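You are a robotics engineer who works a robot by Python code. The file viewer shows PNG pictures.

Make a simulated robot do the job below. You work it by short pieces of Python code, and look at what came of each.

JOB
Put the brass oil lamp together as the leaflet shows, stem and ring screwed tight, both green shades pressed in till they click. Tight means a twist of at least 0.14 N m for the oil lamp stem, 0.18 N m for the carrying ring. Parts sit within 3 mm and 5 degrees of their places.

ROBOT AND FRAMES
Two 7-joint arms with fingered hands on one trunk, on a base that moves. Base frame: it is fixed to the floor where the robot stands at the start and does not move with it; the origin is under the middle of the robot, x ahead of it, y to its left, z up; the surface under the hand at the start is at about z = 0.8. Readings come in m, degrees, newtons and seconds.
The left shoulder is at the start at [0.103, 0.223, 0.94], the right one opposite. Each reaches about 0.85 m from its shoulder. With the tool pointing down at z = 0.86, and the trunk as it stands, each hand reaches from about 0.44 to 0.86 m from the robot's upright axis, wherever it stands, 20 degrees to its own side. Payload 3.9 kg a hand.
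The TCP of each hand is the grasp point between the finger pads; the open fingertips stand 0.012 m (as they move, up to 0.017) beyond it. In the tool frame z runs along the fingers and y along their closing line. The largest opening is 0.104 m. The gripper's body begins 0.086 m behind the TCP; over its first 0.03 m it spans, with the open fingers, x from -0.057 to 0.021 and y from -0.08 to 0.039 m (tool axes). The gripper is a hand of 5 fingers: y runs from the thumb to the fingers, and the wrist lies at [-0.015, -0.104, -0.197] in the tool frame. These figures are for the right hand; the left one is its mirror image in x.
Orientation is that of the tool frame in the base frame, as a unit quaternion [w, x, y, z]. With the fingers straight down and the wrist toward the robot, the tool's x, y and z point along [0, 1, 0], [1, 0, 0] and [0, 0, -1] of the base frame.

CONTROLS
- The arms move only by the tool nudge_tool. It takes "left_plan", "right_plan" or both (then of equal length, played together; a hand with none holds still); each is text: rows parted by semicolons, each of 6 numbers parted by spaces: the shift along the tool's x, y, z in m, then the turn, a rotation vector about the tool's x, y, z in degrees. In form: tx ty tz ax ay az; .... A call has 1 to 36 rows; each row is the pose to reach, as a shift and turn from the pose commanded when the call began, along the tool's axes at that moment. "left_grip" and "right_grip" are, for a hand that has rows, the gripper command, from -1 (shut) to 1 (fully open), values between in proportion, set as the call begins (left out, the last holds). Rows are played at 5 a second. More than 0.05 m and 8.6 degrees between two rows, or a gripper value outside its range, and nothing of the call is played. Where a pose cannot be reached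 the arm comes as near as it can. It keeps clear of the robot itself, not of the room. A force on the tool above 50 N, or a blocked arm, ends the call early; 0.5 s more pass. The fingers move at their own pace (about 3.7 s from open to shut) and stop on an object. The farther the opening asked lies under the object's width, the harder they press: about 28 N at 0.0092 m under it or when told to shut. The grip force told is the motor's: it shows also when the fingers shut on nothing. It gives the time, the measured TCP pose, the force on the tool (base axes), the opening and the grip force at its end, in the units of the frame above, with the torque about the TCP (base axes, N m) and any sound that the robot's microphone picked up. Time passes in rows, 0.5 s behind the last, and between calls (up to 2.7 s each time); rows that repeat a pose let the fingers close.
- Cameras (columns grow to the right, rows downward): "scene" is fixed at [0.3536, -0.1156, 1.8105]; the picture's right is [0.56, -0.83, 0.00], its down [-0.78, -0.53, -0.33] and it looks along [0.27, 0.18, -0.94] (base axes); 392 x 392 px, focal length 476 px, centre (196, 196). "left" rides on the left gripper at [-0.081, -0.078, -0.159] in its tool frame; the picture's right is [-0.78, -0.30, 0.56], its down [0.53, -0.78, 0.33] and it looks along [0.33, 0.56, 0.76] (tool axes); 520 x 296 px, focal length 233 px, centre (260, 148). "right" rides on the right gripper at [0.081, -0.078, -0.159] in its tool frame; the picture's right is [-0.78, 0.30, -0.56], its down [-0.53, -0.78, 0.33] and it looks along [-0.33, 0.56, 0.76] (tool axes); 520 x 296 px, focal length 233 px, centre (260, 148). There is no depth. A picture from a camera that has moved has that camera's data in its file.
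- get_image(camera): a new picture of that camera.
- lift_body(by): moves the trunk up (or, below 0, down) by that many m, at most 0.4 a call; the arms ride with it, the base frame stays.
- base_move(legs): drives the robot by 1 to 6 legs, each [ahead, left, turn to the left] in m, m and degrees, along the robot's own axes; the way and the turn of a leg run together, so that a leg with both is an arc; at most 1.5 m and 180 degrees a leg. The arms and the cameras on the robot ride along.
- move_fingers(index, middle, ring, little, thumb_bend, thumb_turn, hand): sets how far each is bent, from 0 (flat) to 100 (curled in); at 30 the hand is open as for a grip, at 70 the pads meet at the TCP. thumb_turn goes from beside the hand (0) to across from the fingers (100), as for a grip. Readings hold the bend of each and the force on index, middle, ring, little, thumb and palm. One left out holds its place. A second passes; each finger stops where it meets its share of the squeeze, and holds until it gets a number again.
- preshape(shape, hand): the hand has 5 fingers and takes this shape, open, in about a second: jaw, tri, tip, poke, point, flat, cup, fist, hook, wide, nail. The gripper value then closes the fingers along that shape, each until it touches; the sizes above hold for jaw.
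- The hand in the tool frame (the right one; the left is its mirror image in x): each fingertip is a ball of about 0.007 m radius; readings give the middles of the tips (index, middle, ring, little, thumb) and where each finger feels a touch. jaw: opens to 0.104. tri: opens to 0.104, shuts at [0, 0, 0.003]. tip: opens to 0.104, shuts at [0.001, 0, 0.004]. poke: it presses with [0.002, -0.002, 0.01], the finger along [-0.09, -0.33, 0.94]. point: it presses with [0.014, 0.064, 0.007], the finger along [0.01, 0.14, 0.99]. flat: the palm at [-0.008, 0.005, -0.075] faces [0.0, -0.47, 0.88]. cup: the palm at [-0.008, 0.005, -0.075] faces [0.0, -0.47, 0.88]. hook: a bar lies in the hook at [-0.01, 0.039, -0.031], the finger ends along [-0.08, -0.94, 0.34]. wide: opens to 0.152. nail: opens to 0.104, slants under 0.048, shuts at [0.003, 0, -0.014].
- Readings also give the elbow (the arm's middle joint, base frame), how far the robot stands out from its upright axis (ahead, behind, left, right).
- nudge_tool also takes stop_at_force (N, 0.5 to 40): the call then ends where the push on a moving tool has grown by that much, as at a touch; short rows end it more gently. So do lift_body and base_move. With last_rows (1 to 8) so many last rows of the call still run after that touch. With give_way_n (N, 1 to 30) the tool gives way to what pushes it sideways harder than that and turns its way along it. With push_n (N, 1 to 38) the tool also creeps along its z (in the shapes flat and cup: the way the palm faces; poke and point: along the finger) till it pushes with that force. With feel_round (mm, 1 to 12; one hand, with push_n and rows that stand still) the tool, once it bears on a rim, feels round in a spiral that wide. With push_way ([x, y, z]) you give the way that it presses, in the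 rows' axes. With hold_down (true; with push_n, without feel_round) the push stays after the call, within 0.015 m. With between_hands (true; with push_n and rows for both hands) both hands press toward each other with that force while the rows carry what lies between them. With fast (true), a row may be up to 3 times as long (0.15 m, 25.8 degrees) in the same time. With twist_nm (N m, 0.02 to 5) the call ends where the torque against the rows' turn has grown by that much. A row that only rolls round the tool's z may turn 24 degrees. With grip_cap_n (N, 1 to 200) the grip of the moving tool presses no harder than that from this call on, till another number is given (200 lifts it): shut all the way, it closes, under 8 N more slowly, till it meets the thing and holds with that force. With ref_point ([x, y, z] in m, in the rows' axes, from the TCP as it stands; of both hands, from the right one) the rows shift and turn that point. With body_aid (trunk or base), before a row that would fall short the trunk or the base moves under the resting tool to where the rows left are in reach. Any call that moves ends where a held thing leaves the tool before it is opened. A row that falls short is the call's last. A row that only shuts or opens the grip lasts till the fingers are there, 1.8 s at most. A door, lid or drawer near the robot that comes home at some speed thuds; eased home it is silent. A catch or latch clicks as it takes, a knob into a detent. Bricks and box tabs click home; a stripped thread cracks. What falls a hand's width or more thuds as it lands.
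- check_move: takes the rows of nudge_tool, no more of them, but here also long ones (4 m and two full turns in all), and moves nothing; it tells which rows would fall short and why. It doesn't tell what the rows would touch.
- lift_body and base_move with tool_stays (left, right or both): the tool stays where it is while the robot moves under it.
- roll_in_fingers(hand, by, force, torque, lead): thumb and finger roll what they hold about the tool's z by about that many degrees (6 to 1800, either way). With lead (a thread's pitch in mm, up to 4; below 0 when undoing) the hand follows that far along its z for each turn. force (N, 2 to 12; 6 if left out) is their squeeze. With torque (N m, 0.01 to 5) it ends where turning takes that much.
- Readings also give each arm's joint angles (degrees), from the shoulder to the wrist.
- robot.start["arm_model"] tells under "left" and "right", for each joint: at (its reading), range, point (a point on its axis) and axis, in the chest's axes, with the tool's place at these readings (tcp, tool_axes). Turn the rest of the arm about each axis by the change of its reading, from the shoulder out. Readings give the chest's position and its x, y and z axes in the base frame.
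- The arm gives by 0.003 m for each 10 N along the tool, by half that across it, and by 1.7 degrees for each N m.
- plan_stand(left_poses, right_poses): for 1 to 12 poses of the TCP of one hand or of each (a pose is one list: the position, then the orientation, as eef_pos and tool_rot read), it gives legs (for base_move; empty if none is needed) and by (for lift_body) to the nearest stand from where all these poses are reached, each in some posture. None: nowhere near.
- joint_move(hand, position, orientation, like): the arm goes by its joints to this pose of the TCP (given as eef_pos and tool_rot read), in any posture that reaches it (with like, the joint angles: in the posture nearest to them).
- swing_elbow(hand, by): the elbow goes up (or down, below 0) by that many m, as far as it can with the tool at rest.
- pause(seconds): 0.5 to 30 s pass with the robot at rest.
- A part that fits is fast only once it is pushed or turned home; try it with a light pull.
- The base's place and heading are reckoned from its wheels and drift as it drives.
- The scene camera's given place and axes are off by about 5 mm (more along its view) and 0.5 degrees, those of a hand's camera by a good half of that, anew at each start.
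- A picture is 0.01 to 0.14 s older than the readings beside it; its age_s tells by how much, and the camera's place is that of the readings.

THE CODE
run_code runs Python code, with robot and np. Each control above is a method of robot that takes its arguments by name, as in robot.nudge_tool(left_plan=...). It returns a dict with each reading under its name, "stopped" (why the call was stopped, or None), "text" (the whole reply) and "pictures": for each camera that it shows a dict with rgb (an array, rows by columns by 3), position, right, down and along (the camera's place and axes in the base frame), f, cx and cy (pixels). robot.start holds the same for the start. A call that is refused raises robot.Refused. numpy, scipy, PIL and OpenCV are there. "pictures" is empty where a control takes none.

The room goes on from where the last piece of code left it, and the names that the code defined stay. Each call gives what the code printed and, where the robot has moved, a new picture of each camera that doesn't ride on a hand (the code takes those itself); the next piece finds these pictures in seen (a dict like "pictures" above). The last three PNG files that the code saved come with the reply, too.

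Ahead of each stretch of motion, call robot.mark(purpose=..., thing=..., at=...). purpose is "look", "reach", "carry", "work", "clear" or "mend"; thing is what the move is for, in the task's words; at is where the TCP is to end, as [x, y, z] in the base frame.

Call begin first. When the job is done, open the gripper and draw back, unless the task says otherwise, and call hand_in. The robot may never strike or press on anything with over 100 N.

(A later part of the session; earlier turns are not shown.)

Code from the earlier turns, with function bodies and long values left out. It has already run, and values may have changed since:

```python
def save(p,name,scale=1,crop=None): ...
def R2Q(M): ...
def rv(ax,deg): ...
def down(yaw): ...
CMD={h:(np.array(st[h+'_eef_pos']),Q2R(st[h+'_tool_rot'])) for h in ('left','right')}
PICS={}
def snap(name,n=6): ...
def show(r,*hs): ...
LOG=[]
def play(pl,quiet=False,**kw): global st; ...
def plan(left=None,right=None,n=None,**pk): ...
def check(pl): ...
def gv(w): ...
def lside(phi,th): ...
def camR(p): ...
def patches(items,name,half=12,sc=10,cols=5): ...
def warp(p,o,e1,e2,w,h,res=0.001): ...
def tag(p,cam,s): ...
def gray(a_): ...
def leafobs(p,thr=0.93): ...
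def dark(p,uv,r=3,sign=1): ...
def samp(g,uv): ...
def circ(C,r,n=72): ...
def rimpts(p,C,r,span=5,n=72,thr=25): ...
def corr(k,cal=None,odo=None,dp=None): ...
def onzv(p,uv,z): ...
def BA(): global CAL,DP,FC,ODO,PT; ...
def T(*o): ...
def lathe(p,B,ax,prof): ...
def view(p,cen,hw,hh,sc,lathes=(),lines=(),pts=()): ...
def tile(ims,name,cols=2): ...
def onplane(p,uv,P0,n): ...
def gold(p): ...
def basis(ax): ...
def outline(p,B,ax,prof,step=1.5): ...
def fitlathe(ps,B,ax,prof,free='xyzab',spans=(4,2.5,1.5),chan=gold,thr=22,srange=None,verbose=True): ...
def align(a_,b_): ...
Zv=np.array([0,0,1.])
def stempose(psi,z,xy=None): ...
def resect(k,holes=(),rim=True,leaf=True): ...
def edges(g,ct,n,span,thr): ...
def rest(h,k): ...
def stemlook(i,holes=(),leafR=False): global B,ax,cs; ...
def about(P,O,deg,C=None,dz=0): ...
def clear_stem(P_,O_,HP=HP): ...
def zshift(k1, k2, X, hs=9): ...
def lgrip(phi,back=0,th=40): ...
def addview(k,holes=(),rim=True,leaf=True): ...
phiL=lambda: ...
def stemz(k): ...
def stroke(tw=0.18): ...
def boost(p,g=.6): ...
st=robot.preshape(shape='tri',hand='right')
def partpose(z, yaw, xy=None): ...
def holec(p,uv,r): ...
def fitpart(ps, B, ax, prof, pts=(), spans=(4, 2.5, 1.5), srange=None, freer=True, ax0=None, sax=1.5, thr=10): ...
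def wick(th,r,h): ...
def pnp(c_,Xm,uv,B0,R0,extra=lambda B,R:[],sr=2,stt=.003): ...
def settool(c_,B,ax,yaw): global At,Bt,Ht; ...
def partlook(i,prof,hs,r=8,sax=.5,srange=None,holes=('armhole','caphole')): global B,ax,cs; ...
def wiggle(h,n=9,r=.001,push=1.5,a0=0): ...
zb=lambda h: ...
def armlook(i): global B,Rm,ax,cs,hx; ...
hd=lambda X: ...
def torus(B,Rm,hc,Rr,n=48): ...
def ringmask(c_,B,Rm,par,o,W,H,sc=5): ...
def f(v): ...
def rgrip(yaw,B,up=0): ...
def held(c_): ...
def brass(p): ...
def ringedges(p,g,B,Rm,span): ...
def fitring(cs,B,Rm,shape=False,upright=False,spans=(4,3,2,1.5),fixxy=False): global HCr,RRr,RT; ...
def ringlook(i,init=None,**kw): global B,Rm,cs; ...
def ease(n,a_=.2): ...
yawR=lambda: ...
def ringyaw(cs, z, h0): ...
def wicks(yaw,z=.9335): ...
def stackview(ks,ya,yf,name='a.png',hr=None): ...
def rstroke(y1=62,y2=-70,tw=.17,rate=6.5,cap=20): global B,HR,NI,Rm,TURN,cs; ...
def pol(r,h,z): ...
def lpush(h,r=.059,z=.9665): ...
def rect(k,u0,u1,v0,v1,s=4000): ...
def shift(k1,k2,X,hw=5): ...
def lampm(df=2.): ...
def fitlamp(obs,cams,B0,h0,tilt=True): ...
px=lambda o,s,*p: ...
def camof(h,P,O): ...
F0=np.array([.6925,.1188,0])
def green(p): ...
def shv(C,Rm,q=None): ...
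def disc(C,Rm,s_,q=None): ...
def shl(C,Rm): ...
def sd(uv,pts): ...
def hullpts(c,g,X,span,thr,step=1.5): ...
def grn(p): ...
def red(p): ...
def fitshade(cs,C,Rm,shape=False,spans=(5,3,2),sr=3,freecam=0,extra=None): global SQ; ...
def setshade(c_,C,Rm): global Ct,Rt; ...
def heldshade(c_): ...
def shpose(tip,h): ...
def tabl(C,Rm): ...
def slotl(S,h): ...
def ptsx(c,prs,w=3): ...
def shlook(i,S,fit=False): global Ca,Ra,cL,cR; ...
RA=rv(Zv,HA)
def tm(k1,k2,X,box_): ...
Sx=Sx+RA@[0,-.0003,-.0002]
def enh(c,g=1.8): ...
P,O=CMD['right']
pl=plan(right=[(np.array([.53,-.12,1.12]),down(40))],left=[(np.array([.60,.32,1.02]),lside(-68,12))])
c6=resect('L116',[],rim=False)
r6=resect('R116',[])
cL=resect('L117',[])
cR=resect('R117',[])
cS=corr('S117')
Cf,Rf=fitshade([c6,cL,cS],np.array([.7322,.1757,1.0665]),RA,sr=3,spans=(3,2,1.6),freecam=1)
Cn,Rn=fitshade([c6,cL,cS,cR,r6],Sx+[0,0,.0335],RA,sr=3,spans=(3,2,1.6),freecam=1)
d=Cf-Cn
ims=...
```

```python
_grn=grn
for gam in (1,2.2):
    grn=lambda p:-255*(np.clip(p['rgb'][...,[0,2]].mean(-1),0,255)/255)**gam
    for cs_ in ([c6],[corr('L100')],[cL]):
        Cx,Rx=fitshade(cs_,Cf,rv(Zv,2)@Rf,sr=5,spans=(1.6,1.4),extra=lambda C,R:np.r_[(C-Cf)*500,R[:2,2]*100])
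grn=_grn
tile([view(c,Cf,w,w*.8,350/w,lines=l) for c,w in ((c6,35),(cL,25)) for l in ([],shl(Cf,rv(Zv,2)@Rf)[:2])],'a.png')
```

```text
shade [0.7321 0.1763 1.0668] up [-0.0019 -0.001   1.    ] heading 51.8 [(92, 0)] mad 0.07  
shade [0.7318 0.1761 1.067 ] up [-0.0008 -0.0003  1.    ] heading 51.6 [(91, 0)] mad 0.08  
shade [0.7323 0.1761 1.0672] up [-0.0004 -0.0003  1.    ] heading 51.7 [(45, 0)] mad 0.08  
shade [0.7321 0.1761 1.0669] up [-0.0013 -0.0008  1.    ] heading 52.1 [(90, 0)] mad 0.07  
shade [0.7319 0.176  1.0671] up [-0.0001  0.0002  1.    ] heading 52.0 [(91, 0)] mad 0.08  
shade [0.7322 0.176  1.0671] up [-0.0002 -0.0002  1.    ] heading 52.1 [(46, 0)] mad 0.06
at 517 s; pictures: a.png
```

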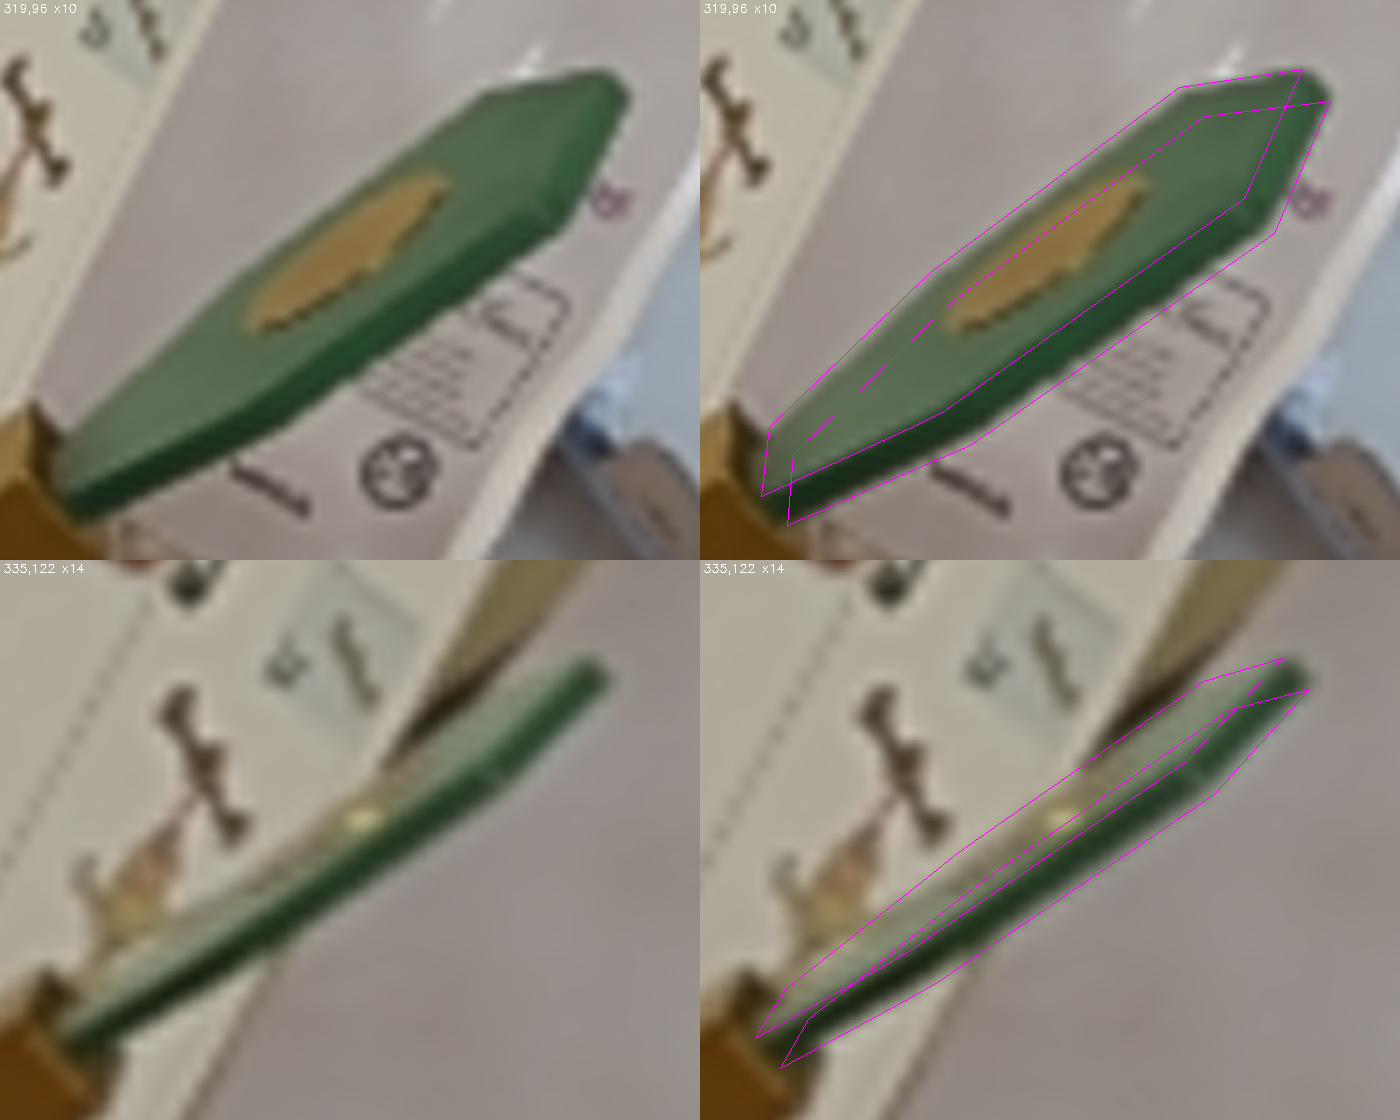

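Request:
hand_in()

```text
Handed in.
```

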